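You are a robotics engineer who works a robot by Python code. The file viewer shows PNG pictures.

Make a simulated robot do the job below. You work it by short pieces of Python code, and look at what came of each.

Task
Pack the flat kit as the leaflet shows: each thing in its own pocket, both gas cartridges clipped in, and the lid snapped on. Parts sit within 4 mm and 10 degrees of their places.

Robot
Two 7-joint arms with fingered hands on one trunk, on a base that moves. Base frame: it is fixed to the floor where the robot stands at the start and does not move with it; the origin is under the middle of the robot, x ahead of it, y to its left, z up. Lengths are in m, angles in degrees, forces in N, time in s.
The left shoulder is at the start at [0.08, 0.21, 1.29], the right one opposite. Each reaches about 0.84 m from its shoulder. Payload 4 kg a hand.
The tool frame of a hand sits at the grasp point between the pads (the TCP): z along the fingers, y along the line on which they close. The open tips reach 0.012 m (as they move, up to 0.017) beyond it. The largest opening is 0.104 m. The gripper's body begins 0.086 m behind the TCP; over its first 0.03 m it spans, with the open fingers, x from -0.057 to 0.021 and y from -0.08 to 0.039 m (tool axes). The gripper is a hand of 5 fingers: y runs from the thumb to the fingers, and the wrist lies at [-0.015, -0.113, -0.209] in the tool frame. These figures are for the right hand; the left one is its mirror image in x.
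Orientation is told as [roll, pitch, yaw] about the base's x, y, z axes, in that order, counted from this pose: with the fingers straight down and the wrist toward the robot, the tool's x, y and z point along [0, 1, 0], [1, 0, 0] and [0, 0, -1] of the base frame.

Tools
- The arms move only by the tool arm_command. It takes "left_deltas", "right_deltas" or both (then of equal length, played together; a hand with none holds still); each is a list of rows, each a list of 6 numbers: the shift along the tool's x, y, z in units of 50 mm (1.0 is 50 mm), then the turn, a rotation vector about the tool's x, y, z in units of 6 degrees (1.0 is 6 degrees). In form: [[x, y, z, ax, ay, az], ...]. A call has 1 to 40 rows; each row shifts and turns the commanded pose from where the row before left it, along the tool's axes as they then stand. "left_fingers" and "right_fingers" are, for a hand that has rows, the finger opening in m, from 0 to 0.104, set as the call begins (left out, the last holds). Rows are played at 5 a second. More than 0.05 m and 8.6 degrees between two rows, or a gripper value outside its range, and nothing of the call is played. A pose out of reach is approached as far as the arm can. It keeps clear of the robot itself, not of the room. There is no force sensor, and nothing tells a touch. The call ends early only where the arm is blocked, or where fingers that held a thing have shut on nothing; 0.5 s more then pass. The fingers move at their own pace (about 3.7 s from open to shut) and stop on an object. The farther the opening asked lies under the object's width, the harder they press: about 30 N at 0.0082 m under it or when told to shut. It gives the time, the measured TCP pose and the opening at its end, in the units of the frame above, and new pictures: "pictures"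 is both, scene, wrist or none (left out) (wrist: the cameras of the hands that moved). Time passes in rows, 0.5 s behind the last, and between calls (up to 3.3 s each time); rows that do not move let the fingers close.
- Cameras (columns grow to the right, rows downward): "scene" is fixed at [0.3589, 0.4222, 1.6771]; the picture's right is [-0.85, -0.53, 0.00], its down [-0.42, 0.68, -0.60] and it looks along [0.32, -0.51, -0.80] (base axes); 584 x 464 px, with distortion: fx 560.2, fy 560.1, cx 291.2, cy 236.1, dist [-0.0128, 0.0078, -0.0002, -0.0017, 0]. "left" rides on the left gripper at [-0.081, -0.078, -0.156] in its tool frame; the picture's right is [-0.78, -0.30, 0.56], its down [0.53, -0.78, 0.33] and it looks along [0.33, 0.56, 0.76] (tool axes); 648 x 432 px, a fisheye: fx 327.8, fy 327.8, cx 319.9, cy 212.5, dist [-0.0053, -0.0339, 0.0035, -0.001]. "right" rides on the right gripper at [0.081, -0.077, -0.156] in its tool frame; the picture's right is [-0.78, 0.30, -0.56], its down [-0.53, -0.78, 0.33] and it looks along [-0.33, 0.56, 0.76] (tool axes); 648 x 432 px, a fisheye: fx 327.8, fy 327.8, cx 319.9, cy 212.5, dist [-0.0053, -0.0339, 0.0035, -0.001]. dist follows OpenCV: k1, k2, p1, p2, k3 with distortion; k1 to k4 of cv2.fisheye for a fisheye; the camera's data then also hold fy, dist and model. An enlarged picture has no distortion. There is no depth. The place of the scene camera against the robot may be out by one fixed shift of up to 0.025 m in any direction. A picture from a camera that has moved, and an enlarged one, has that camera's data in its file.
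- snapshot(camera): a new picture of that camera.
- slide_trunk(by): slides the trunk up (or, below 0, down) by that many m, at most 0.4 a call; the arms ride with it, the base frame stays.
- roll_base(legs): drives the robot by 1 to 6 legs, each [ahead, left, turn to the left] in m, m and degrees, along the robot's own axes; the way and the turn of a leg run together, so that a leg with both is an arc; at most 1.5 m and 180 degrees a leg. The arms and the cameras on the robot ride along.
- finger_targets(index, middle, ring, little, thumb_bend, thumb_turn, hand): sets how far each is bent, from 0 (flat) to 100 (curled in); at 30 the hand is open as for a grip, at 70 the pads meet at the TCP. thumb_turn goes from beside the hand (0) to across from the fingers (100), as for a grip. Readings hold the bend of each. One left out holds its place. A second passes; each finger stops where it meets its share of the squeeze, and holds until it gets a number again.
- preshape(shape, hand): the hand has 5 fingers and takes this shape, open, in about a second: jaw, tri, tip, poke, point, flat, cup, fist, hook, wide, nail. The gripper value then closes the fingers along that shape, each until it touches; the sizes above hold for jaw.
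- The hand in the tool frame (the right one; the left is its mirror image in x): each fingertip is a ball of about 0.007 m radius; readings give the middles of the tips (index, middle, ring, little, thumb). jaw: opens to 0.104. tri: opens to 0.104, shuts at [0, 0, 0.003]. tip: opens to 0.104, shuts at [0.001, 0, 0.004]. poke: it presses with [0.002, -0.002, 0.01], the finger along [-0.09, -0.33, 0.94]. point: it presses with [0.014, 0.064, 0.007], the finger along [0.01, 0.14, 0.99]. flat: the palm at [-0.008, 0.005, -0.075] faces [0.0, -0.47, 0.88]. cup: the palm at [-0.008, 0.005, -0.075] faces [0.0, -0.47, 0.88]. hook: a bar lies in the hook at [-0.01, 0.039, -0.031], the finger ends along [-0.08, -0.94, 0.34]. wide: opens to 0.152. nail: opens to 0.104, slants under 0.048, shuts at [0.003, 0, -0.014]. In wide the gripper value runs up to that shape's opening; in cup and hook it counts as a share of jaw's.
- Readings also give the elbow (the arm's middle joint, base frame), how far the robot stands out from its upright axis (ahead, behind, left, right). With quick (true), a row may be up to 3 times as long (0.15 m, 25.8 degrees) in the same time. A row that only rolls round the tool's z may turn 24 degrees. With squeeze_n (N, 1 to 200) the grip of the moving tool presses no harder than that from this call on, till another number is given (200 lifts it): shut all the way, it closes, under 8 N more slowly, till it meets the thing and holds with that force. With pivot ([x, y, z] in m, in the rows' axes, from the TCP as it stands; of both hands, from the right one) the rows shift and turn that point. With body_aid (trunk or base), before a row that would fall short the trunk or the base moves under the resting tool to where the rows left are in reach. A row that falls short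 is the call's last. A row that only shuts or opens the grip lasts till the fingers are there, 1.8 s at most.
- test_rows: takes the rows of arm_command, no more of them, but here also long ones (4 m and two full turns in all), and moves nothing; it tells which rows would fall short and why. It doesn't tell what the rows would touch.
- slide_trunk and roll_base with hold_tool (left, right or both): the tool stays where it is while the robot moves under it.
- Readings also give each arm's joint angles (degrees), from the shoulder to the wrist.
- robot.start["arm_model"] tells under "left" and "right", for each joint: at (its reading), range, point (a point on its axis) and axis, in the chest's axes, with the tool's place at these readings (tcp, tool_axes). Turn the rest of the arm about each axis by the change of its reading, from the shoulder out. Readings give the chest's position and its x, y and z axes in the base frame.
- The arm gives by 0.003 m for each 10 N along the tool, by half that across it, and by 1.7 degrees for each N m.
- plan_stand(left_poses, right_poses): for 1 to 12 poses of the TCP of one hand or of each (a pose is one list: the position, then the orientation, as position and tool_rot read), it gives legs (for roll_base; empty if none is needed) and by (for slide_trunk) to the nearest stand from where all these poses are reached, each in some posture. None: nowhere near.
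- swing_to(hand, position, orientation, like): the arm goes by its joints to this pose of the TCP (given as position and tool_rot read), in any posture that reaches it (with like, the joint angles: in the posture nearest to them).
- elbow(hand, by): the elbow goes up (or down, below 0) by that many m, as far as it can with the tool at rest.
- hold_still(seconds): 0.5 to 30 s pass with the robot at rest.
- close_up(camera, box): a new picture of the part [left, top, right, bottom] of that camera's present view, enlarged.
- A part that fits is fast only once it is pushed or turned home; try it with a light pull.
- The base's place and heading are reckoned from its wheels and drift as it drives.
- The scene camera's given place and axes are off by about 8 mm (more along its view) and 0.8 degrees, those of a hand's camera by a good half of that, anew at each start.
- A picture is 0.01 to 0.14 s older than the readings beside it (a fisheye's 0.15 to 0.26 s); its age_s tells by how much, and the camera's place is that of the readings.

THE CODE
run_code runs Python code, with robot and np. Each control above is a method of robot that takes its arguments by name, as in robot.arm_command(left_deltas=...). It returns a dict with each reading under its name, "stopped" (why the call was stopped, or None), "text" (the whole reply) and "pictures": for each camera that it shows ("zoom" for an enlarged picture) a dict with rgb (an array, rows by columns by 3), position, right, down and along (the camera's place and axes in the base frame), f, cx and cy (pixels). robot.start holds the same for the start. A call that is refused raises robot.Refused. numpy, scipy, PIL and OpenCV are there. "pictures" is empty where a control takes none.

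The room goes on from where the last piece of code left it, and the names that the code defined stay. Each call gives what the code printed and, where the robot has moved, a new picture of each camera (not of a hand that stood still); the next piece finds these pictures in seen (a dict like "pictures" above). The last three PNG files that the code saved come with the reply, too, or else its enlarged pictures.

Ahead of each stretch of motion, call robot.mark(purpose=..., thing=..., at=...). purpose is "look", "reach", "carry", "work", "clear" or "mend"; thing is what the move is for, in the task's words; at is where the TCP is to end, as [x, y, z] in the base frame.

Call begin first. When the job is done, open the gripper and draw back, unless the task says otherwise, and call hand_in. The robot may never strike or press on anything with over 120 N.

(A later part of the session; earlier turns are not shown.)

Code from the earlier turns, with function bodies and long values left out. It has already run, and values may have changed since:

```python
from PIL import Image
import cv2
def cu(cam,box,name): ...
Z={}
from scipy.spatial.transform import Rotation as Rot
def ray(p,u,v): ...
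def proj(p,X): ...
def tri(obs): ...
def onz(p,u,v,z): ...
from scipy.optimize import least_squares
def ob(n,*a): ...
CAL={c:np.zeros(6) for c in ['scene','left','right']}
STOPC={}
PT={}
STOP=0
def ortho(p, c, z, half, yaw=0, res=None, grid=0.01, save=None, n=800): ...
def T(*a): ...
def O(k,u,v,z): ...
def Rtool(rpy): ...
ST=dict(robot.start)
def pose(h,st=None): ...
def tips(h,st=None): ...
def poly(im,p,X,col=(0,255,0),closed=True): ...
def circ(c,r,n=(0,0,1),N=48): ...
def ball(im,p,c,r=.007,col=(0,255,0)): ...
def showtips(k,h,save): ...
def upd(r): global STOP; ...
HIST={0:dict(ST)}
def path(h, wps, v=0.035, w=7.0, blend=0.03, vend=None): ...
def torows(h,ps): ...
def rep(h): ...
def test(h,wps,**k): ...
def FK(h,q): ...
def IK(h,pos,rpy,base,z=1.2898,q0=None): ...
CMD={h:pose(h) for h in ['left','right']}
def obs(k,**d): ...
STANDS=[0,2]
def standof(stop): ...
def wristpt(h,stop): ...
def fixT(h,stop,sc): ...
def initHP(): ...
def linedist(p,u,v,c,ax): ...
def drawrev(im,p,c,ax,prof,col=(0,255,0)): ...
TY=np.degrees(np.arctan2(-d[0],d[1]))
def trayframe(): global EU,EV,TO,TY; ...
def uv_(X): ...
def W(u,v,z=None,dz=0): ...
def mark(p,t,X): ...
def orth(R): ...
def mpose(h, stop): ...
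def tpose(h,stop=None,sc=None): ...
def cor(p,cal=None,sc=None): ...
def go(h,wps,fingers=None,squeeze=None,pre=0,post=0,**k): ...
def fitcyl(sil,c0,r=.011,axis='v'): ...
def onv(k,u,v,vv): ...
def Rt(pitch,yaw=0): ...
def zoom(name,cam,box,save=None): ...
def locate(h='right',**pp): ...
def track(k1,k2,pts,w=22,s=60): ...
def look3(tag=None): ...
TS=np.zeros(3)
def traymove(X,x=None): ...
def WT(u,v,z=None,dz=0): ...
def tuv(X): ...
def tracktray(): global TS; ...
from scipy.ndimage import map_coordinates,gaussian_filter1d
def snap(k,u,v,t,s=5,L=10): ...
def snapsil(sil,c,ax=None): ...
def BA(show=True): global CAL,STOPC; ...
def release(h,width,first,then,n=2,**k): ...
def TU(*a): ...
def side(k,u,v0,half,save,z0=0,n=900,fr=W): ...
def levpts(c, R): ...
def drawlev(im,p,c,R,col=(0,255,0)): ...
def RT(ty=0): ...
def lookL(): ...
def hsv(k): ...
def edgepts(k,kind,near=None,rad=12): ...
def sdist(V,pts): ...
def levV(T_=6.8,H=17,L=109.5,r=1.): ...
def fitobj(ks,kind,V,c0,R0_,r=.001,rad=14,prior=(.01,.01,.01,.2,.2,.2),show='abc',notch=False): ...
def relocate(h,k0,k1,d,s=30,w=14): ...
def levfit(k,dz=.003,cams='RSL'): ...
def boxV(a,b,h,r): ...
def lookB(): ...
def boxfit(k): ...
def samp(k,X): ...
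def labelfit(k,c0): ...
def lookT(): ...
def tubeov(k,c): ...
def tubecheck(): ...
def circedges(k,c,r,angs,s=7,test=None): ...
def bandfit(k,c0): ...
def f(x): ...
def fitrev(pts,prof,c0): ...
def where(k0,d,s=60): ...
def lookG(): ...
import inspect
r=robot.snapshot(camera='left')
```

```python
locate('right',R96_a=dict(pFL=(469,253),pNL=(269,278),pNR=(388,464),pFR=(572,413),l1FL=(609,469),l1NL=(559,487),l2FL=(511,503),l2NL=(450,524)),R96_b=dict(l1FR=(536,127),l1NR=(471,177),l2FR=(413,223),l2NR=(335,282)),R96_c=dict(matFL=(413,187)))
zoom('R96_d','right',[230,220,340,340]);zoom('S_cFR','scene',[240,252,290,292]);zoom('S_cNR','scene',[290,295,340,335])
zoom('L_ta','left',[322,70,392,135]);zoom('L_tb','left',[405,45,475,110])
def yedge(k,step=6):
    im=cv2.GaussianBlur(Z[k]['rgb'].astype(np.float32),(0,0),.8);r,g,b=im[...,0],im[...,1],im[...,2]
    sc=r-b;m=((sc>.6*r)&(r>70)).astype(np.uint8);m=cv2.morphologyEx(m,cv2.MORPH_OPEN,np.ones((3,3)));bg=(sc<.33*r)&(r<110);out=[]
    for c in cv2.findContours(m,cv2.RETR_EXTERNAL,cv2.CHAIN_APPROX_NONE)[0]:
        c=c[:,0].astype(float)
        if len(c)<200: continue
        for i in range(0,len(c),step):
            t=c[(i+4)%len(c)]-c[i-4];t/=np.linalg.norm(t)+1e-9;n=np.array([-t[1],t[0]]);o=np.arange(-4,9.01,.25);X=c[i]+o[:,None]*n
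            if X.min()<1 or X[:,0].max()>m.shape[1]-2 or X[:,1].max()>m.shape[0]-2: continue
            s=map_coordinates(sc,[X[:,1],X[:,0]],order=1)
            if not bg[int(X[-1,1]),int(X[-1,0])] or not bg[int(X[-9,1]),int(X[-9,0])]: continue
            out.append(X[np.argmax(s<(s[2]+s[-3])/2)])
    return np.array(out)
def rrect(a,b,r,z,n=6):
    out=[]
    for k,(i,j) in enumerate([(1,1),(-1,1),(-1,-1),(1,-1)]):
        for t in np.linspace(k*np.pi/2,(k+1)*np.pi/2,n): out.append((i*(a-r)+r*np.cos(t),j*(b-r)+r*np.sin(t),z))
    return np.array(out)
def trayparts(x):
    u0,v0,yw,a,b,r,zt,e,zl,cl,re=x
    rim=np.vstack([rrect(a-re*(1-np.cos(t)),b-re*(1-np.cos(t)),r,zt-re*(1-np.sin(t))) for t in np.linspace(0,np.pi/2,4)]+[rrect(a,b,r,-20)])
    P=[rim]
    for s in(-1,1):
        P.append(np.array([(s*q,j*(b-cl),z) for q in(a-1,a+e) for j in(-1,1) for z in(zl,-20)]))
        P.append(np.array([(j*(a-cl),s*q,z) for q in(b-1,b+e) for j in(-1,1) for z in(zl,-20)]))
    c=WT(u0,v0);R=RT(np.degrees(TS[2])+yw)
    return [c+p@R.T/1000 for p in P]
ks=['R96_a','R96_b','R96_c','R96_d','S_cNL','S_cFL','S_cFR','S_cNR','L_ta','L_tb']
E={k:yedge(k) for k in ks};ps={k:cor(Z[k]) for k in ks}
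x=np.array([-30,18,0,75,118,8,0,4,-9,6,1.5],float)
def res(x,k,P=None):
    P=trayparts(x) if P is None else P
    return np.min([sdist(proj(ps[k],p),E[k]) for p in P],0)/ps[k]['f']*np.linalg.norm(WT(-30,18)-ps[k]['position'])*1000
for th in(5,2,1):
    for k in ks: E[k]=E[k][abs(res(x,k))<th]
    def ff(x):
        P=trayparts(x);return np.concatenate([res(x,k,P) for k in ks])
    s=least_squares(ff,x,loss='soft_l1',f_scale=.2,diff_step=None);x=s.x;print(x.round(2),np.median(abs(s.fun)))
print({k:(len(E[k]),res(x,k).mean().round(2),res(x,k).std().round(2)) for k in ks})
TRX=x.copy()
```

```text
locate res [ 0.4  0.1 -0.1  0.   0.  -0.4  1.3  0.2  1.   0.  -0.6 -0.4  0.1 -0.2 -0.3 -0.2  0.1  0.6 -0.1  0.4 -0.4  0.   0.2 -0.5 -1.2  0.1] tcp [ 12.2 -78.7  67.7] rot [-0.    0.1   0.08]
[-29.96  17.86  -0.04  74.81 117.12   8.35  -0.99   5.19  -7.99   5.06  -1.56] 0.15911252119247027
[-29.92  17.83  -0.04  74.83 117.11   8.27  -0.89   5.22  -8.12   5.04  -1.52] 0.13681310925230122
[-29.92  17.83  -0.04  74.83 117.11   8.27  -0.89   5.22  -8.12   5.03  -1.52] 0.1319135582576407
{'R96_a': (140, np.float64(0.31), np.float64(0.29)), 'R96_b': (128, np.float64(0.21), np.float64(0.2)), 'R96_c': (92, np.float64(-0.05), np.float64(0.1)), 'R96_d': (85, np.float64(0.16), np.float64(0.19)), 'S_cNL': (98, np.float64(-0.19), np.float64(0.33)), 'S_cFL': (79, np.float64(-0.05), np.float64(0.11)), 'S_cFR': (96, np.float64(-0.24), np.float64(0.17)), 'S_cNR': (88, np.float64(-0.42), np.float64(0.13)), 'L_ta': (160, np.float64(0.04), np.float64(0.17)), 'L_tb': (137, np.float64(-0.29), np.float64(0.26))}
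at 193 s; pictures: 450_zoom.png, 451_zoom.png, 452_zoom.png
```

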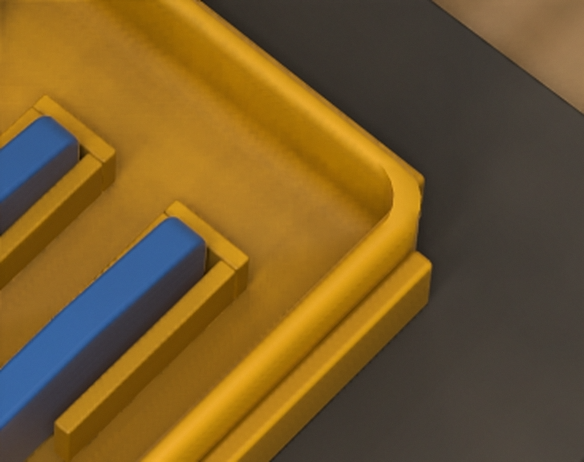

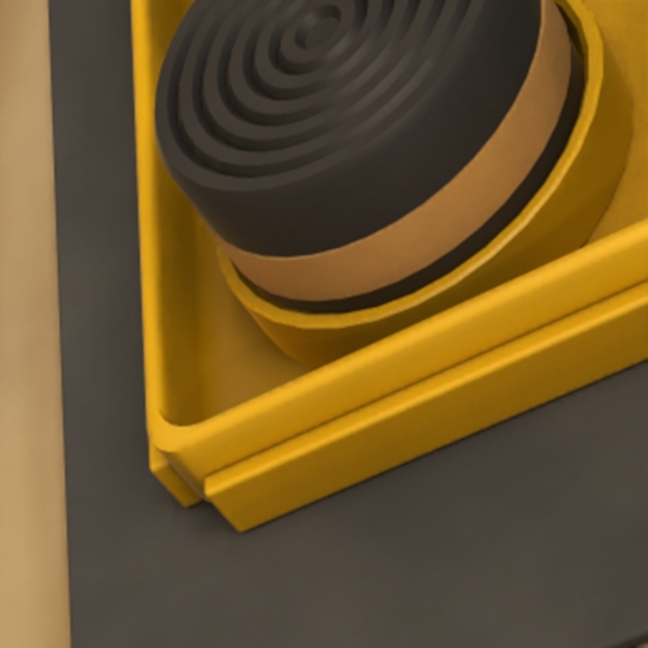

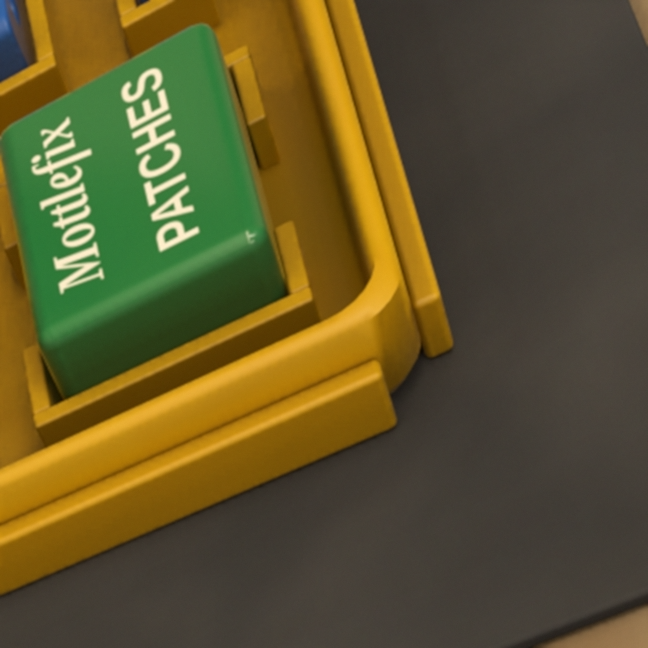

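```python
zoom('R96_h','right',[292,0,352,40],'a')
zoom('S_h2','scene',[20,245,90,310],'b')
zoom('L_lid','left',[205,120,315,265],'c')
print([k for k in Z if 'lid' in k or k.endswith('_h')])
```

```text
['S_lid', 'L_lid', 'S_h', 'R_h', 'S65_lid', 'S_lid2', 'R96_lid', 'R96_h']
at 193 s; pictures: a.png, b.png, c.png
```

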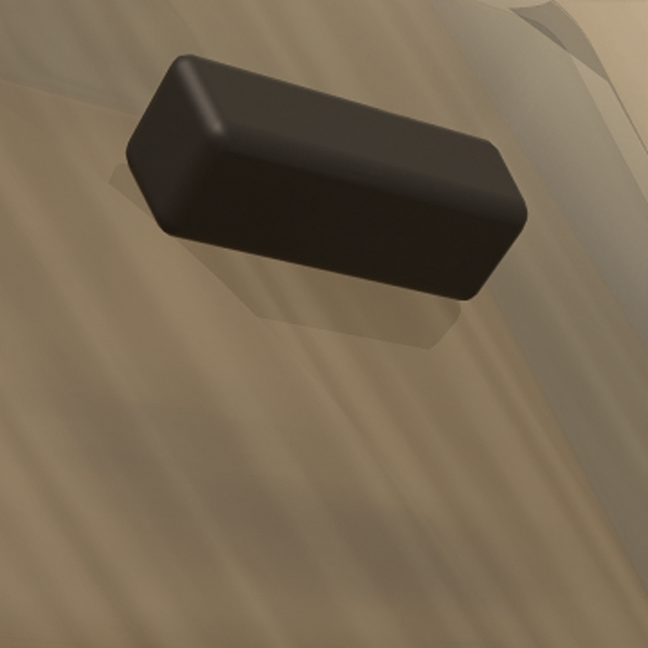

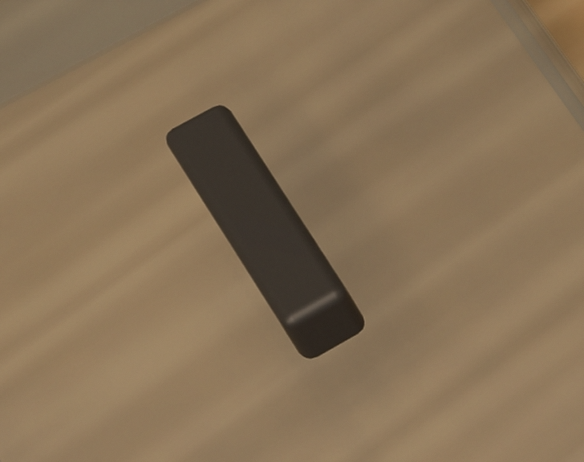

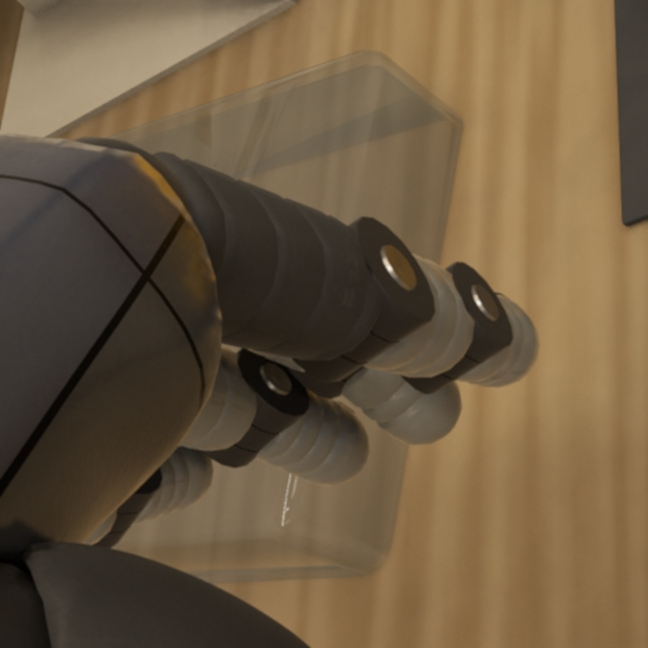

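```python
def kedge(k,th=85,step=5,bgmin=100):
    im=cv2.GaussianBlur(Z[k]['rgb'].astype(np.float32),(0,0),.8);r=im[...,0]
    m=(r<th).astype(np.uint8);m=cv2.morphologyEx(m,cv2.MORPH_OPEN,np.ones((3,3)));out=[]
    for c in cv2.findContours(m,cv2.RETR_LIST,cv2.CHAIN_APPROX_NONE)[0]:
        c=c[:,0].astype(float)
        if len(c)<150: continue
        for i in range(0,len(c),step):
            t=c[(i+4)%len(c)]-c[i-4];t/=np.linalg.norm(t)+1e-9;n=np.array([-t[1],t[0]]);o=np.arange(-5,7.01,.25);X=c[i]+o[:,None]*n
            if X.min()<1 or X[:,0].max()>m.shape[1]-2 or X[:,1].max()>m.shape[0]-2: continue
            s=map_coordinates(r,[X[:,1],X[:,0]],order=1)
            if s[-1]<bgmin: continue
            out.append(X[np.argmax(s>(s[2]+s[-3])/2)])
    return np.array(out)
def Rz(d): return Rot.from_euler('z',d,degrees=True).as_matrix()
ks=['R96_h','S_h2'];E={k:kedge(k) for k in ks};ps={k:cor(Z[k]) for k in ks}
x=np.array([961.5,190,884,-19.5,70,15,22,2.5])
def hres(x,k):
    c=x[:3]/1000;X=c+boxV(*x[4:])@Rz(x[3]).T;sc=ps[k]['f']/((c-ps[k]['position'])@ps[k]['along'])/1000
    return sdist(proj(ps[k],X),E[k])/sc-x[7]
for th in(4,1.5):
    for k in ks: E[k]=E[k][abs(hres(x,k))<th]
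    s=least_squares(lambda x:np.concatenate([hres(x,k) for k in ks]),x,loss='soft_l1',f_scale=.2);x=s.x;print(x.round(2),np.median(abs(s.fun)))
HX=x.copy()
def drawlid(k,c,R,a=80,b=122,r=13,h=40,nm=None,gain=2.2):
    # c: centre of the lid's lower edge; R columns: short axis, long axis, up
    im=Z[k]['rgb'].astype(float);im=np.clip((im-im.mean((0,1)))*gain+128,0,255).astype(np.uint8);p=cor(Z[k])
    for z,col in((0,(255,0,0)),(h,(0,255,0))):
        X=c+rrect(a,b,r,z)@R.T/1000;X=np.vstack([X,X[:1]])
        X=np.vstack([np.linspace(X[i],X[i+1],max(1,int(np.linalg.norm(X[i+1]-X[i])/.006)),endpoint=False) for i in range(len(X)-1)])
        X=X[(X-p['position'])@p['along']>.02]
        for u,v in proj(p,X):
            if 0<u<im.shape[1] and 0<v<im.shape[0]: cv2.circle(im,(int(round(u*16)),int(round(v*16))),12,col,-1,cv2.LINE_AA,4)
    if nm: Image.fromarray(im).save(nm+'.png')
    return im
LC=np.array([x[0]/1000,x[1]/1000,.823]);LR=Rz(x[3]+90)
for k,nm in zip(['S_lid2','R96_lid','L_lid'],'abc'): drawlid(k,LC,LR,nm=nm)
```

```text
[963.69 189.77 883.74 -19.15  68.59  16.07  17.94   2.15] 0.05370888843200006
[963.69 189.77 883.74 -19.15  68.59  16.07  17.94   2.15] 0.05370859692214269
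at 193 s; pictures: a.png, b.png, c.png
```

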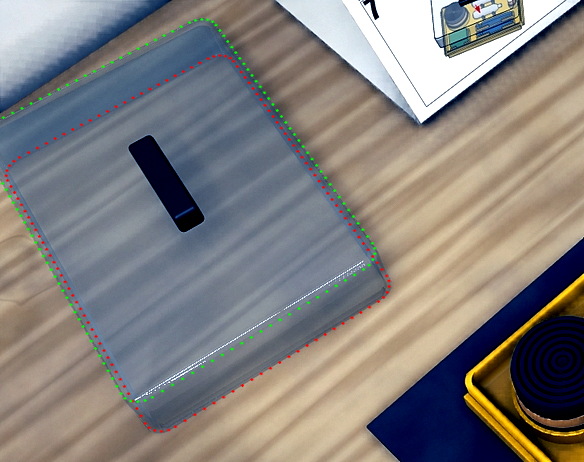

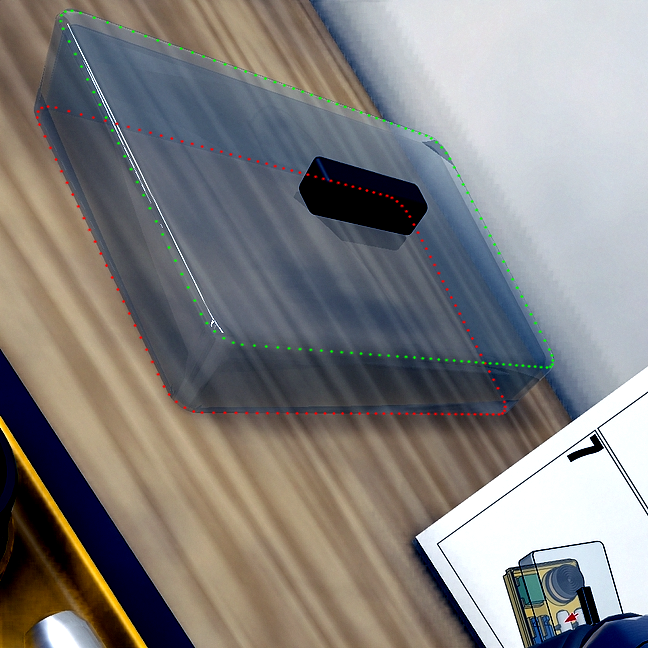

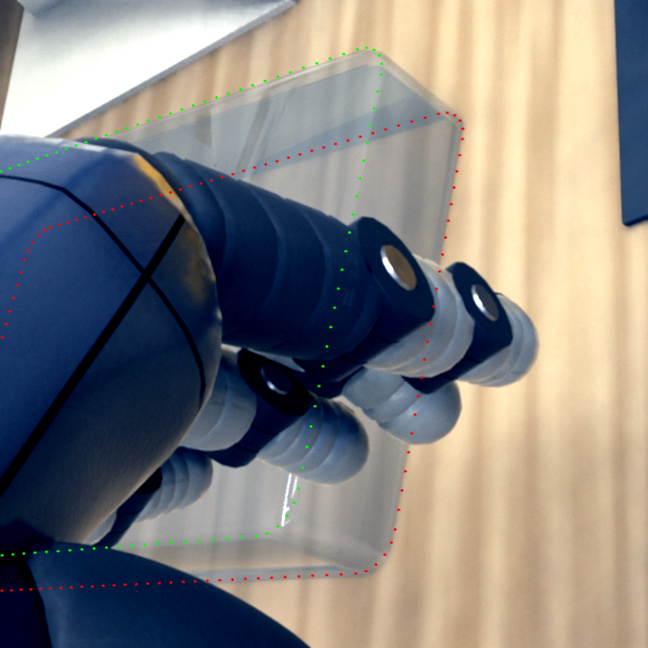

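```python
TC=WT(TRX[0],TRX[1]);TYAW=TY+np.degrees(TS[2])+TRX[2];print(TC,TYAW)
q0=ST['left_joint angles']
for base in([.22,.07,-12.2],[.235,.069,-10.2],[.255,.071,-.2]):
    print(base)
    for pos,yw in(([.9637,.19,.93],-19.15),([.9637,.19,.878],-19.15),([.9637,.19,.97],-19.15),([.8,.17,.97],-60),([TC[0],TC[1],.96],TYAW-90),([TC[0],TC[1],.88],TYAW-90)):
        print('  ',IK('left',pos,[0,0,yw],base,q0=q0))
r=robot.plan_stand(left_poses=[[.9637,.19,.96,0,0,-19.15],[.9637,.19,.878,0,0,-19.15],[TC[0],TC[1],.96,0,0,TYAW-90],[TC[0],TC[1],.88,0,0,TYAW-90]]);print(r['text'][:400])
print(CAL,STANDS,{k:v for k,v in STOPC.items() if k[0]!='right'})
```

```text
[0.6424 0.0837 0.8451] -10.505086437493791
[0.22, 0.07, -12.2]
   (array([ 29.,  58., -51.,  46.,  42., -54.,  -2.]), 0.0, array([0.58, 0.34, 1.12]))
   (array([ 24.,  53., -42.,  38.,  38., -48.,  -8.]), 0.0, array([0.57, 0.32, 1.1 ]))
   (array([ 31.,  62., -56.,  50.,  46., -58.,   1.]), 0.0, array([0.59, 0.36, 1.14]))
   (array([ 56.,  57., -74.,  83.,  73., -67., -31.]), 0.0, array([0.51, 0.44, 1.12]))
   (array([ 55.,  58., -90.,  99.,  86., -70., -49.]), 0.0, array([0.52, 0.45, 1.13]))
   (array([ 57.,  44., -91.,  91.,  75., -70., -60.]), 0.0, array([0.48, 0.42, 1.07]))
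[0.235, 0.069, -10.2]
   (array([ 28.,  57., -53.,  49.,  42., -55.,  -0.]), 0.0, array([0.58, 0.35, 1.12]))
   (array([ 24.,  52., -44.,  42.,  37., -49.,  -6.]), 0.0, array([0.57, 0.33, 1.09]))
   (array([ 31.,  61., -58.,  53.,  46., -58.,   4.]), 0.0, array([0.59, 0.37, 1.14]))
   (array([ 55.,  57., -76.,  85.,  72., -66., -30.]), 0.0, array([0.52, 0.45, 1.12]))
   (array([ 53.,  58., -90., 101.,  85., -69., -48.]), 0.0, array([0.53, 0.45, 1.13]))
   (array([ 56.,  43., -92.,  93.,  74., -69., -59.]), 0.0, array([0.48, 0.42, 1.07]))
[0.255, 0.071, -0.2]
   (array([ 13.,  59., -49.,  43.,  41., -53.,  -1.]), 0.0, array([0.58, 0.35, 1.12]))
   (array([  8.,  55., -40.,  35.,  36., -47.,  -7.]), 0.0, array([0.57, 0.32, 1.11]))
   (array([ 15.,  63., -54.,  47.,  45., -57.,   3.]), 0.0, array([0.59, 0.36, 1.14]))
   (array([ 40.,  58., -75.,  81.,  72., -65., -28.]), 0.0, array([0.52, 0.46, 1.13]))
   (array([ 38.,  58., -88.,  97.,  85., -69., -47.]), 0.0, array([0.53, 0.45, 1.13]))
   (array([ 39.,  43., -87.,  88.,  74., -69., -58.]), 0.0, array([0.49, 0.43, 1.07]))
legs: [[0.15, 0.0, 0.0]]
by: 0.0
{'scene': array([ 0.0088,  0.0026,  0.0128,  0.007 , -0.0003, -0.0126]), 'left': array([ 0.0016, -0.0002,  0.005 ,  0.0074,  0.0037, -0.0039]), 'right': array([-0.0024, -0.0008, -0.0025, -0.0012, -0.0065, -0.0016])} [0, 2] {('left', 0): array([ 0.    , -0.0001, -0.    , -0.0001, -0.0022, -0.0005]), ('left', 2): array([-0.0005,  0.0009, -0.001 , -0.0007,  0.0019,  0.0002]), ('left', 10): array([-0.0003,  0.0005, -0.0006, -0.0015,  0.0004, -0.0033]), ('stand', 0): array([-0.0005, -0.002 ,  0.    ,  0.    , -0.    , -0.0005])}
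at 193 s; pictures: scene
```

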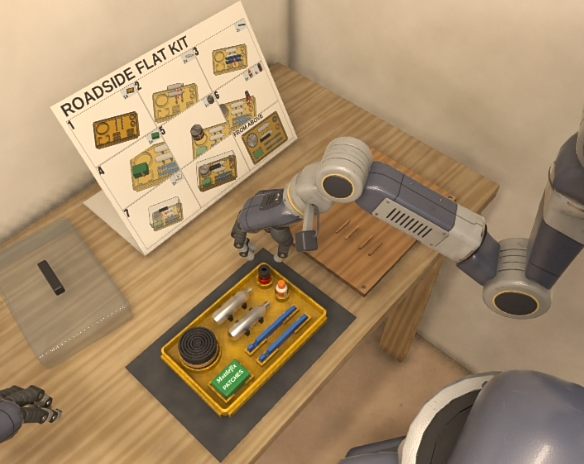

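```python
def equiv(pos,yw,ah,tn):
    b0=np.array([.205,.0713,0]);b1=b0+Rz(-.2+tn/2)@[ah,0,0]
    return b0+Rz(-tn)@(np.array(pos)-b1),[0,0,yw-tn]
for ah,tn in((.025,-12.5),):
    wps=[equiv(p,y,ah,tn) for p,y in(([.9637,.19,.93],-19.15),([.9637,.19,.876],-19.15),([.9637,.19,.96],-19.15),([TC[0],TC[1],.96],TYAW-90),([TC[0],TC[1],.875],TYAW-90))]
    rows=torows('left',[(p,Rtool(r)) for p,r in wps])
    print(robot.test_rows(left_deltas=rows)['text'][:900])
    b0=np.array([.205,.0713,0]);b1=b0+Rz(-.2+tn/2)@[ah,0,0]
    for h in('left','right'): X=b1+Rz(tn)@(pose(h)[0]-b0);print(h,X,tuv(X))
```

```text
every row is in reach
left fingertips at the last pose, as now bent (base frame): [[0.6, 0.116, 0.872], [0.617, 0.116, 0.871], [0.634, 0.116, 0.875], [0.649, 0.119, 0.894], [0.602, 0.234, 0.873]]
left [0.8189 0.2916 0.9611] [105.9049 254.2944 115.959 ]
right [ 0.6664 -0.1211  0.9136] [  30.8964 -179.22     68.459 ]
at 193 s; pictures: scene
```

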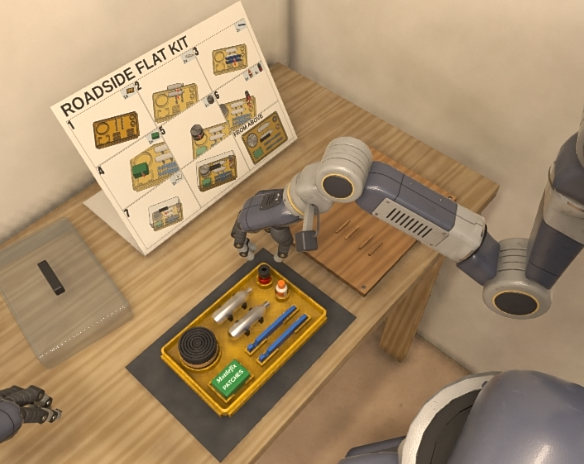

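```python
mark('reach','lid',[.9637,.19,.91])
r=upd(robot.roll_base(legs=[[0.025,0,-12.5]]))
print(ST['robot x, y, heading'],ST['chest position'])
for h in('left','right'): CMD[h]=pose(h);rep(h)
r=upd(robot.preshape(shape='tri',hand='left'));LSTOP=STOP;rep('left');print(STOP)
```

```text
[0.2279, 0.0731, -12.5] [0.2311, 0.0721, 1.2906]
left t 194.6 pos [0.8166 0.2937 0.9605] rot [0.1, -0.2, -92.8] err mm [0. 0. 0.] w 0.1041 q [30.6, 50.3, -2.6, 53.0, 40.1, -111.6, -96.9]
  tips [[-0.0064, 0.0581, 0.0024], [0.0109, 0.0589, 0.0037], [0.0281, 0.0602, -0.0001], [0.0422, 0.0572, -0.0191], [0.0001, -0.0593, 0.0023]] [30.0, 30.0, 30.0, 30.0, 30.0, 97.0]
right t 194.6 pos [ 0.6655 -0.1206  0.9139] rot [-0.2, 0.2, 6.1] err mm [0. 0. 0.] w 0.0281 q [-8.7, 8.3, -5.0, 104.3, 3.6, -75.6, -4.5]
  tips [[0.0089, 0.0219, 0.0041], [-0.0081, 0.0218, 0.0035], [-0.025, -0.0065, -0.0552], [-0.0356, -0.0095, -0.0626], [-0.0001, -0.0225, 0.0041]] [58.0, 58.0, 95.0, 96.0, 60.0, 100.0]
left t 195.5 pos [0.8167 0.2939 0.9604] rot [0.1, -0.2, -92.8] err mm [ 0.1  0.2 -0.1] w 0.102 q [30.6, 50.3, -2.6, 53.0, 40.1, -111.5, -96.9]
  tips [[-0.0077, 0.0585, 0.0032], [0.0091, 0.0587, 0.0038], [0.0247, -0.0081, -0.0503], [0.037, -0.0092, -0.0562], [0.0001, -0.0593, 0.0023]] [31.0, 30.0, 92.0, 92.0, 30.0, 97.0]
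98
at 196 s; pictures: scene, right, left
```

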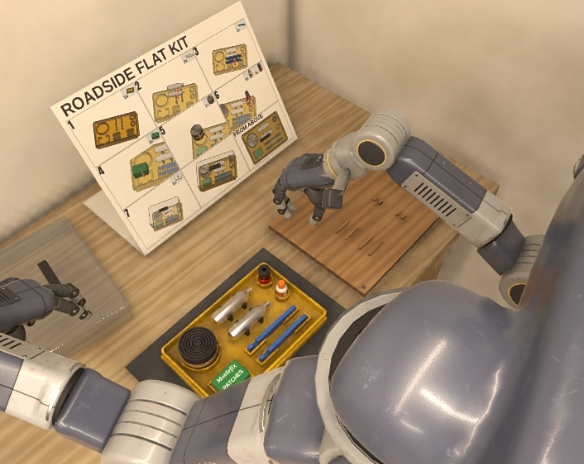

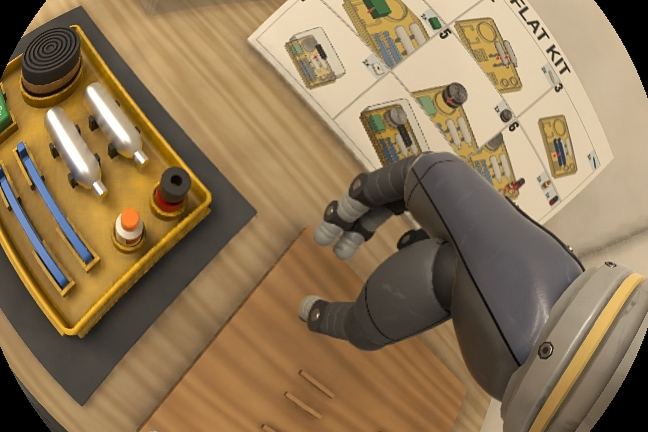

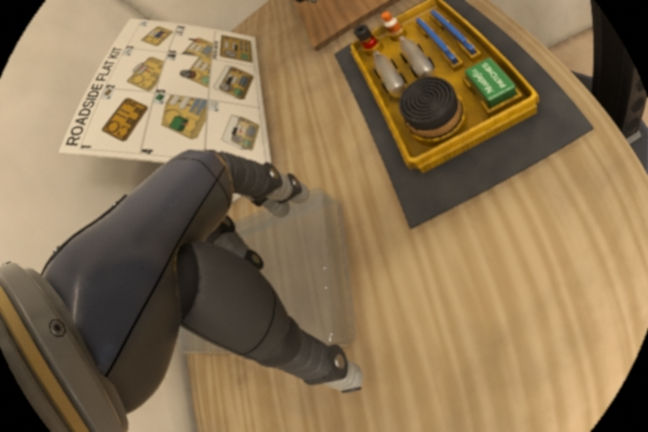

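```python
STANDS.append(97)
zoom('L98_a','left',[385,120,500,235]);zoom('L98_b','left',[450,30,600,150]);zoom('L98_c','left',[330,0,490,100])
zoom('R98_a','right',[20,230,140,410]);zoom('R98_b','right',[150,140,270,260]);zoom('R98_c','right',[40,10,160,130])
def showpts(k,nm=None,pr=True):
    p=cor(Z[k]);im=Z[k]['rgb'].copy()
    for n,X in PT.items():
        if (X-p['position'])@p['along']<=0: continue
        u,v=proj(p,X)
        if 0<u<im.shape[1] and 0<v<im.shape[0]:
            if pr: print(k,n,round(u,1),round(v,1))
            cv2.circle(im,(int(round(u)),int(round(v))),2,(255,0,255),-1)
    if nm: Image.fromarray(im).save(nm+'.png')
for k,nm in zip(['L98_a','L98_b','R98_a'],'abc'): showpts(k,nm)
```

```text
L98_a matFL 119.5 580.1
L98_b pFL 95.7 469.8
L98_b pNL 196.9 416.2
L98_b pNR 130.0 344.0
L98_b pFR 41.3 397.6
L98_b l1FL 24.6 376.8
L98_b l1NL 50.7 360.4
L98_b l2FL 73.5 345.8
L98_b l2NL 101.3 328.2
L98_b l2NR 8.7 228.8
L98_b matNL 447.2 457.8
L98_b boardNL 2.8 127.9
L98_b matNR 53.2 150.1
R98_a l1FR 415.1 35.9
R98_a l1NR 389.2 53.9
R98_a l2FR 365.9 70.3
R98_a l2NR 334.6 91.6
R98_a ring2 459.3 4.1
R98_a screwL 451.3 275.0
R98_a boardNL 415.5 291.8
R98_a matNR 317.2 269.3
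at 196 s; pictures: a.png, b.png, c.png
```

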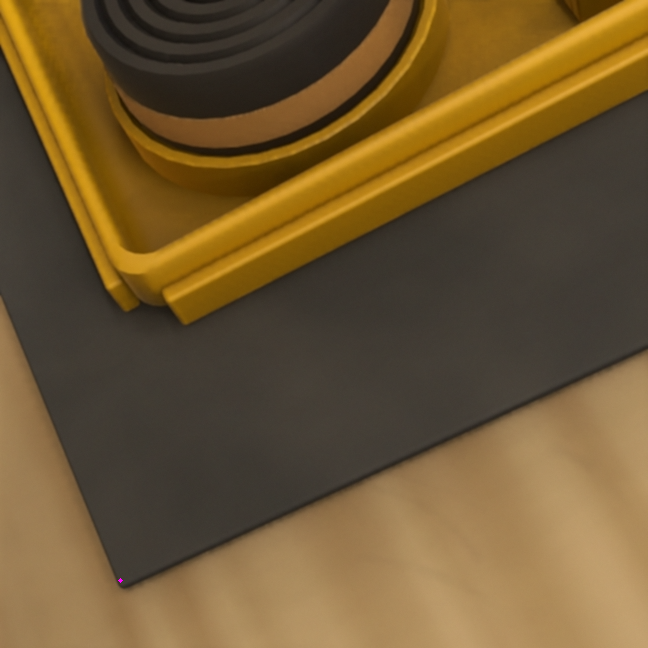

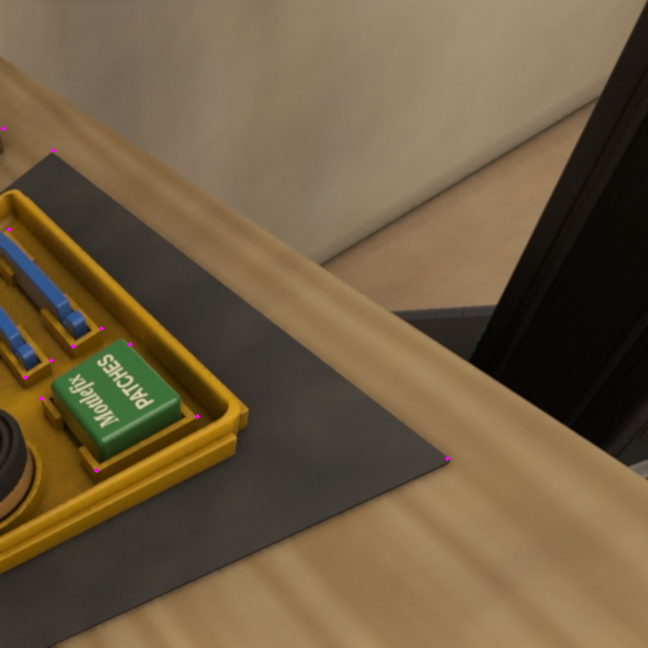

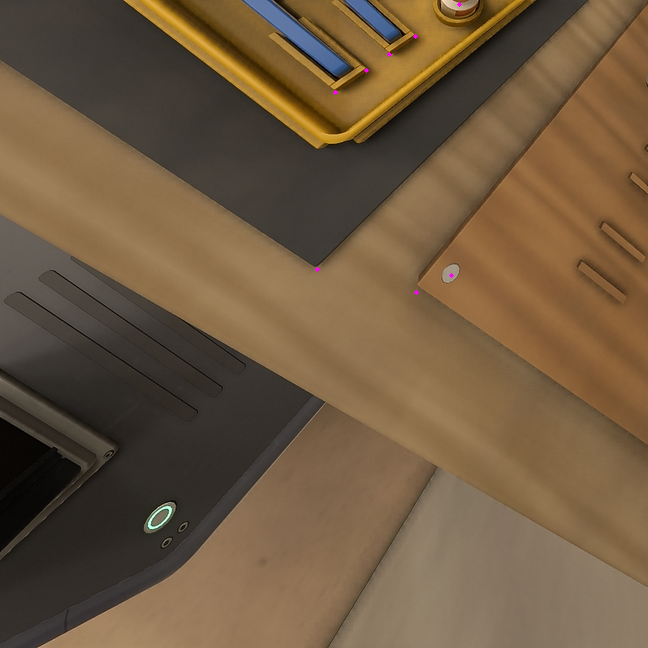

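```python
def locT(h,ks,prior=(.0015,.004)):
    st=Z[ks[0]]['stop'];P=trayparts(TRX);E={k:yedge(k) for k in ks};E={k:e for k,e in E.items() if len(e)}
    def rs(x,k):
        sc=dict(STOPC);sc[(h,st)]=x;p=cor(Z[k],None,sc)
        PP=[q[(q-p['position'])@p['along']>.02] for q in P]
        return np.min([sdist(proj(p,q),E[k]) for q in PP if len(q)>3],0)/p['f']*np.linalg.norm(TC-p['position'])*1000
    x=STOPC.get((h,st),np.zeros(6))
    for th in(4,1.2):
        for k in E: E[k]=E[k][abs(rs(x,k))<th]
        s=least_squares(lambda x:np.concatenate([rs(x,k)/.6 for k in E]+[x/np.repeat(prior,3)]),x,x_scale=.001,loss='soft_l1',f_scale=1);x=s.x
    STOPC[(h,st)]=x
    print(h,{k:(len(E[k]),float(rs(x,k).mean().round(2)),float(rs(x,k).std().round(2))) for k in E},'true-read mm',((tpose(h,st)[0]-pose(h,HIST[st])[0])*1000).round(1),'rot',np.degrees(x[3:]).round(2))
zoom('R98_a','right',[30,255,130,350]);zoom('L98_b','left',[470,50,560,135])
locT('left',['L98_a','L98_b','L98_c']);locT('right',['R98_a','R98_b','R98_c'])
RSTOP=98
HG=np.array([HX[0],HX[1],0])/1000
mark('reach','lid',HG+[0,0,.878])
go('left',[(HG+[-.004,.002,.945],[0,0,-24]),(HG+[0,0,.908],[0,0,HX[3]])],fingers=.086,squeeze=25,post=2,w=8);LSTOP=STOP
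```

```text
left {'L98_a': (124, -0.01, 0.12), 'L98_b': (137, -0.02, 0.11), 'L98_c': (91, 0.05, 0.12)} true-read mm [ 0.  -2.3  0.1] rot [-0.09 -0.04 -0.25]
right {'R98_a': (91, -0.01, 0.18), 'R98_b': (106, 0.03, 0.06), 'R98_c': (69, -0.01, 0.05)} true-read mm [-1.2 -1.8  0. ] rot [ 0.12  0.04 -0.12]
left t 198.4 pos [0.9655 0.1867 0.9076] rot [0.2, 0.2, -19.3] err mm [ 1.8 -3.1 -0.4] w 0.0863 q [9.5, 48.6, 1.5, 45.6, 10.6, -58.9, -20.3]
  tips [[-0.0082, 0.0498, 0.004], [0.0078, 0.0504, 0.0037], [0.0252, -0.0067, -0.0552], [0.0359, -0.0087, -0.0617], [0.0, -0.0513, 0.003]] [37.0, 37.0, 95.0, 96.0, 38.0, 98.0]
at 198 s; pictures: scene, left, 469_zoom.png, 470_zoom.png
```

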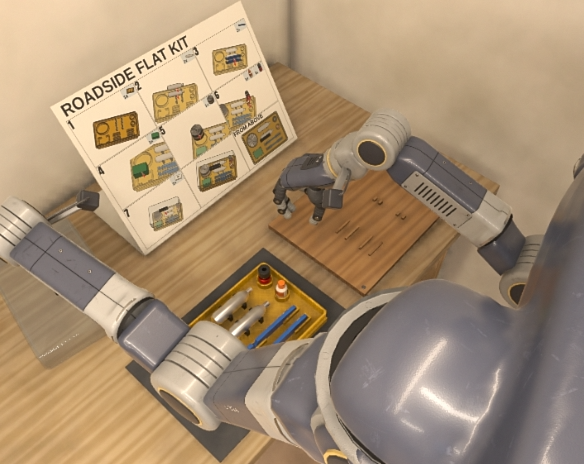

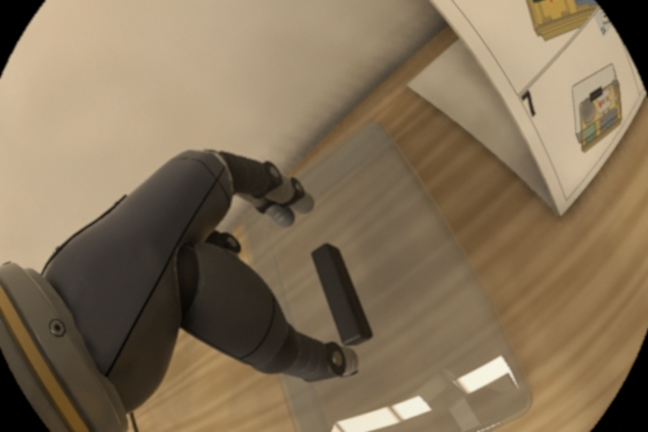

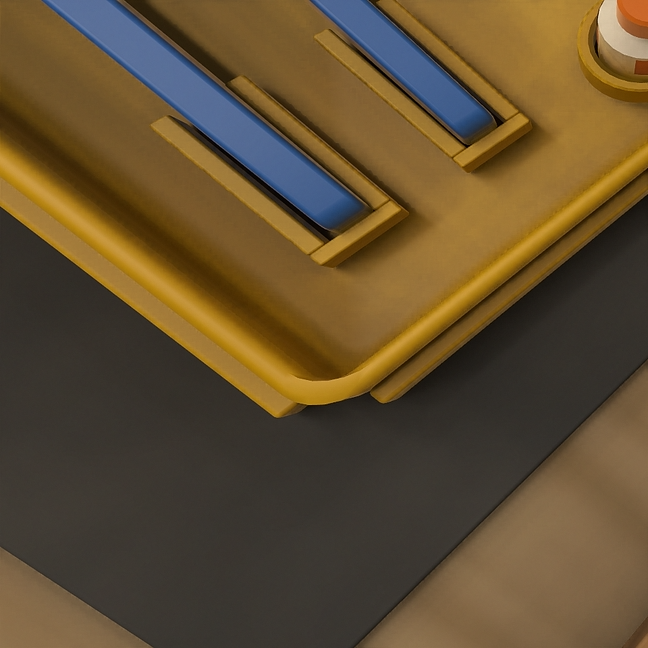

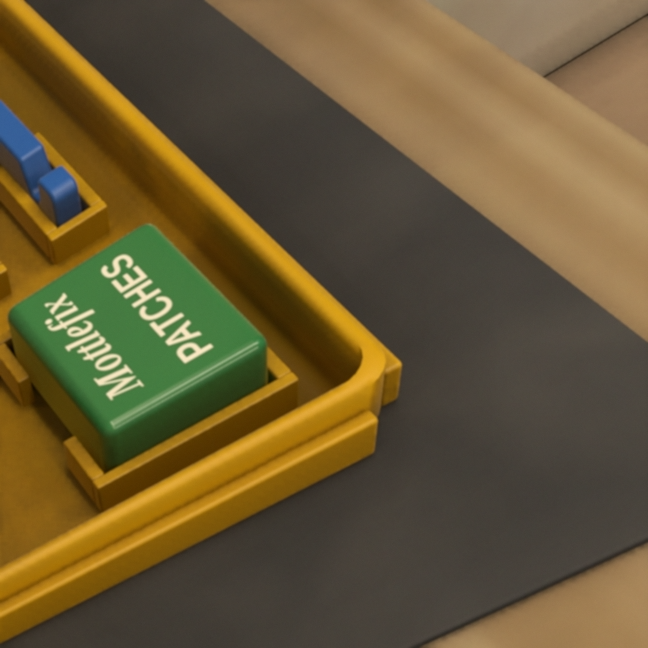

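```python
zoom('L99_h','left',[245,165,415,385])
def hfit(k,c0,yw0,zprior=.3,nm='a',dims=None):
    p=cor(Z[k]);E=kedge(k,th=78,bgmin=90);dims=HX[4:] if dims is None else dims
    def rs(x):
        c=x[:3]/1000;X=c+boxV(*dims)@Rz(x[3]).T;sc=p['f']/((c-p['position'])@p['along'])/1000
        return sdist(proj(p,X),E)/sc-dims[3]
    x0=np.r_[c0*1000,yw0];x=x0.copy()
    for th in(7,2,.8):
        E=E[abs(rs(x))<th]
        s=least_squares(lambda x:np.r_[rs(x)/.5,(x[2]-x0[2])/zprior],x,loss='soft_l1',f_scale=1);x=s.x
    print('handle',x.round(2),len(E),rs(x).mean().round(2),rs(x).std().round(2))
    im=Z[k]['rgb'].copy()
    for e in E: cv2.circle(im,tuple(np.round(e).astype(int)),1,(255,0,0),-1)
    P,R=tpose('left',Z[k]['stop'])
    for t in np.array(HIST[Z[k]['stop']]['left_fingertips'])[[0,1,4]]: ball(im,p,P+R@t,.007)
    Image.fromarray(im).save(nm+'.png')
    print('handle top in tool',(R.T@(x[:3]/1000-P)*1000).round(1),'yaw rel',round(x[3]-np.degrees(np.arctan2(R[1,1],R[0,1])),2))
    return x
x=hfit('L99_h',HX[:3]/1000,HX[3],zprior=5)
x=hfit('L99_h',HX[:3]/1000,HX[3],zprior=.05)
zoom('L99_l','left',[270,110,560,432])
_=drawlid('L99_l',np.array([x[0]/1000,x[1]/1000,.823]),Rz(x[3]+90),nm='b')
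```

```text
handle [965.14 193.56 879.66 -19.19] 126 -0.13 0.35
handle top in tool [ 6.7 -2.2 28.3] yaw rel 0.12
handle [963.6  192.15 883.72 -18.88] 131 -0.39 0.24
handle top in tool [ 4.8 -3.2 24.2] yaw rel 0.43
at 198 s; pictures: a.png, b.png
```

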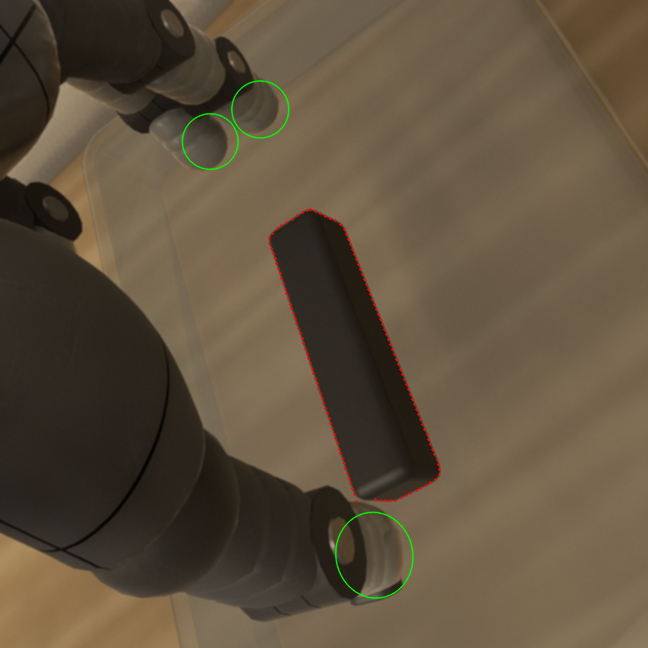

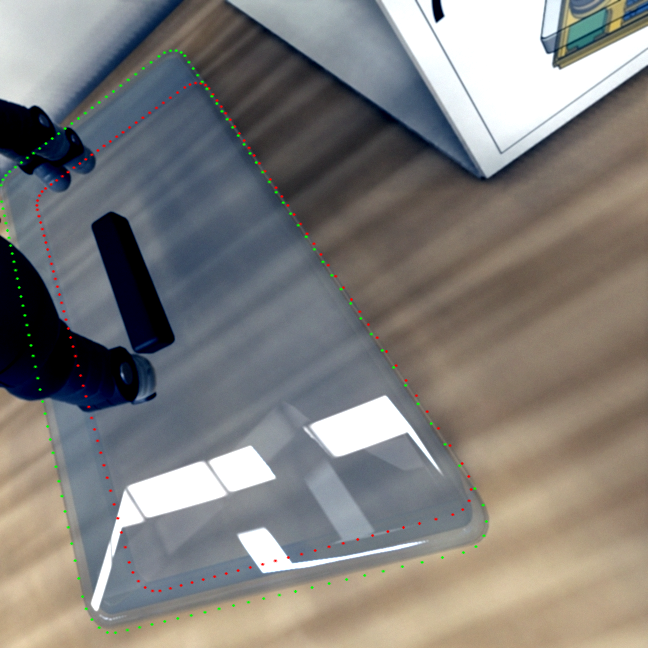

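```python
HG=np.array([.9637,.1928,.878])
go('left',[(HG,[0,0,-19.0])],post=2,v=.012);LSTOP=STOP
zoom('L100_h','left',[235,165,405,385])
x=hfit('L100_h',np.array([.9636,.1922,.8835]),HX[3],zprior=.05)
```

```text
left t 199.9 pos [0.9638 0.1913 0.8787] rot [0.3, 0.2, -18.8] err mm [ 0.1 -1.5  0.7] w 0.0863 q [9.8, 47.8, 1.7, 41.4, 11.1, -54.1, -21.5]
  tips [[-0.0082, 0.0498, 0.004], [0.0078, 0.0504, 0.0037], [0.0252, -0.0067, -0.0552], [0.0359, -0.0087, -0.0617], [0.0, -0.0513, 0.003]] [37.0, 37.0, 95.0, 96.0, 38.0, 98.0]
handle [964.47 194.05 883.49 -18.99] 142 -0.26 0.3
handle top in tool [ 3.2 -0.4 -4.7] yaw rel -0.15
at 200 s; pictures: scene, left, a.png
```

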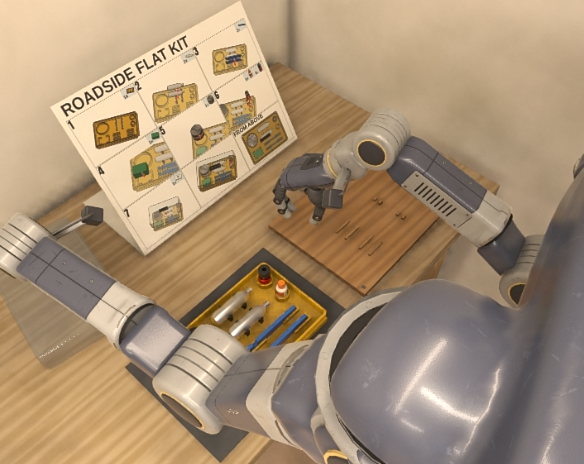

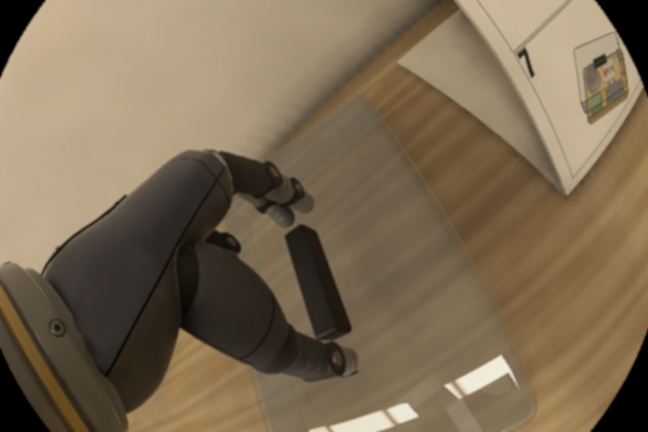

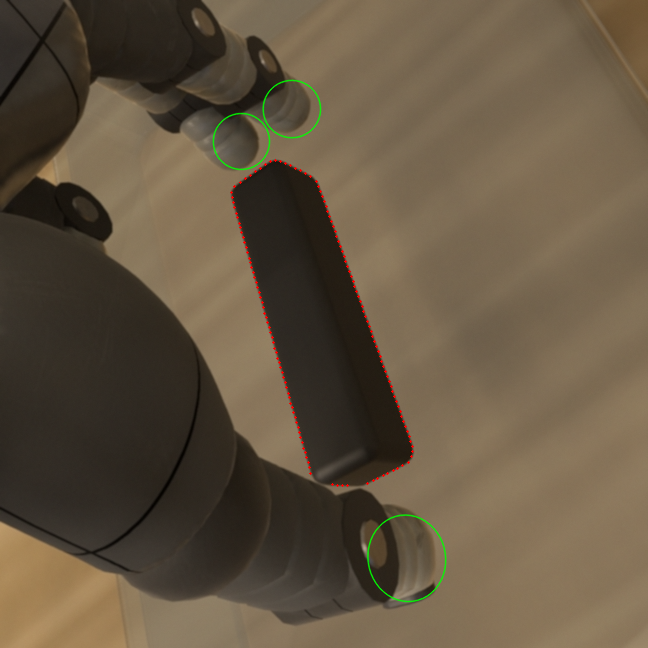

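```python
cp,cR=CMD['left']
release('left',0.0,(cp+cR@[.003,0,.0005],cR),[(cp+cR@[.003,0,.0005],cR)],n=5);LSTOP=STOP
zoom('L101_h','left',[235,165,405,385])
x=hfit('L101_h',np.array([.9640,.1932,.8835]),HX[3],zprior=.05)
```

```text
left t 201.6 pos [0.9649 0.1941 0.8773] rot [0.3, 0.2, -18.8] err mm [ 0.2 -1.5 -0.2] w 0.0594 q [10.2, 48.0, 1.8, 41.0, 11.3, -54.0, -21.9]
  tips [[-0.0099, 0.0416, 0.0033], [0.0097, 0.0296, 0.0024], [0.0256, -0.0065, -0.0581], [0.0362, -0.0083, -0.0645], [0.0005, -0.0376, 0.0032]] [43.0, 53.0, 97.0, 98.0, 46.0, 100.0]
handle [963.02 193.71 883.48 -19.  ] 134 -0.33 0.31
handle top in tool [-0.9 -0.8 -5.2] yaw rel -0.19
at 202 s; pictures: scene, left, a.png
```

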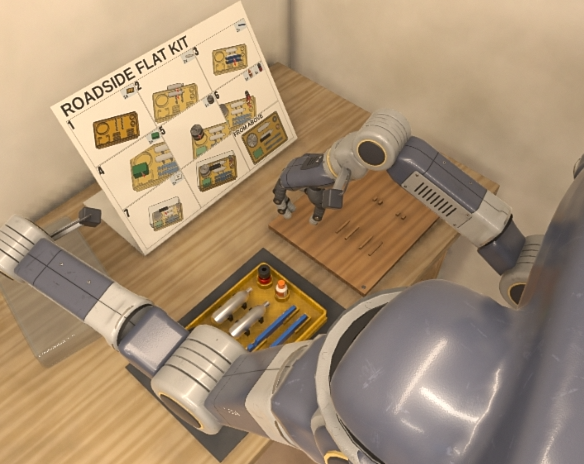

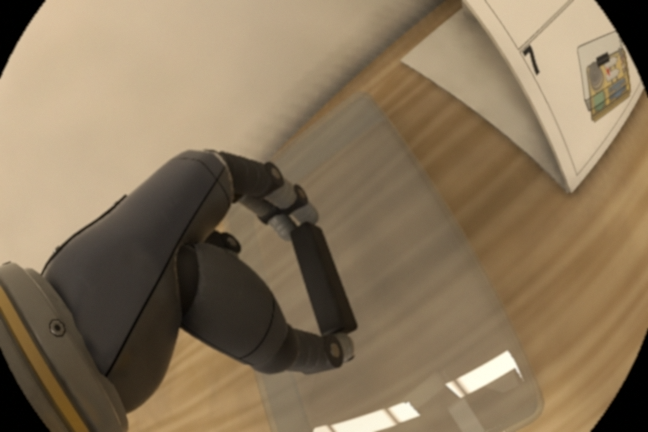

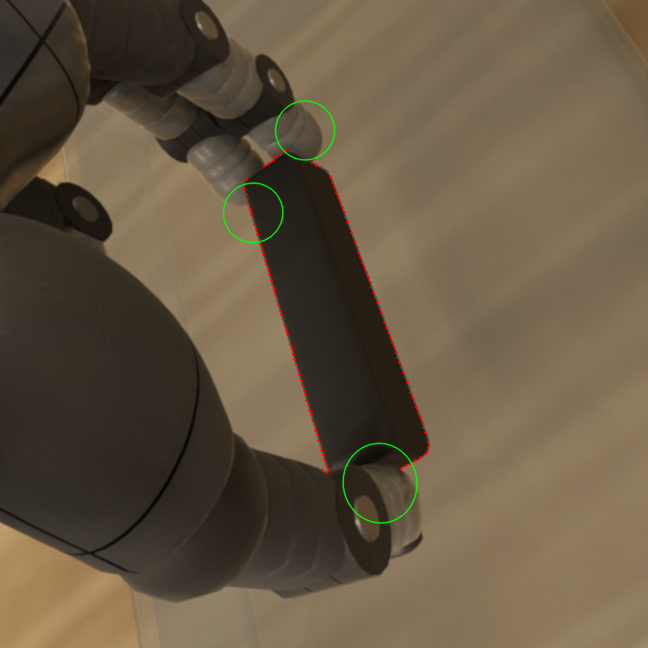

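```python
r=robot.snapshot(camera='left');print(r['text'][:700]);print([k for k in r])
zoom('L101_h2','left',[255,185,375,375],'a')
zoom('L101_h3','left',[260,195,330,265],'b')
```

```text
taken
['stopped', 'text', 'taken', 'pictures']
at 202 s; pictures: a.png, b.png
```

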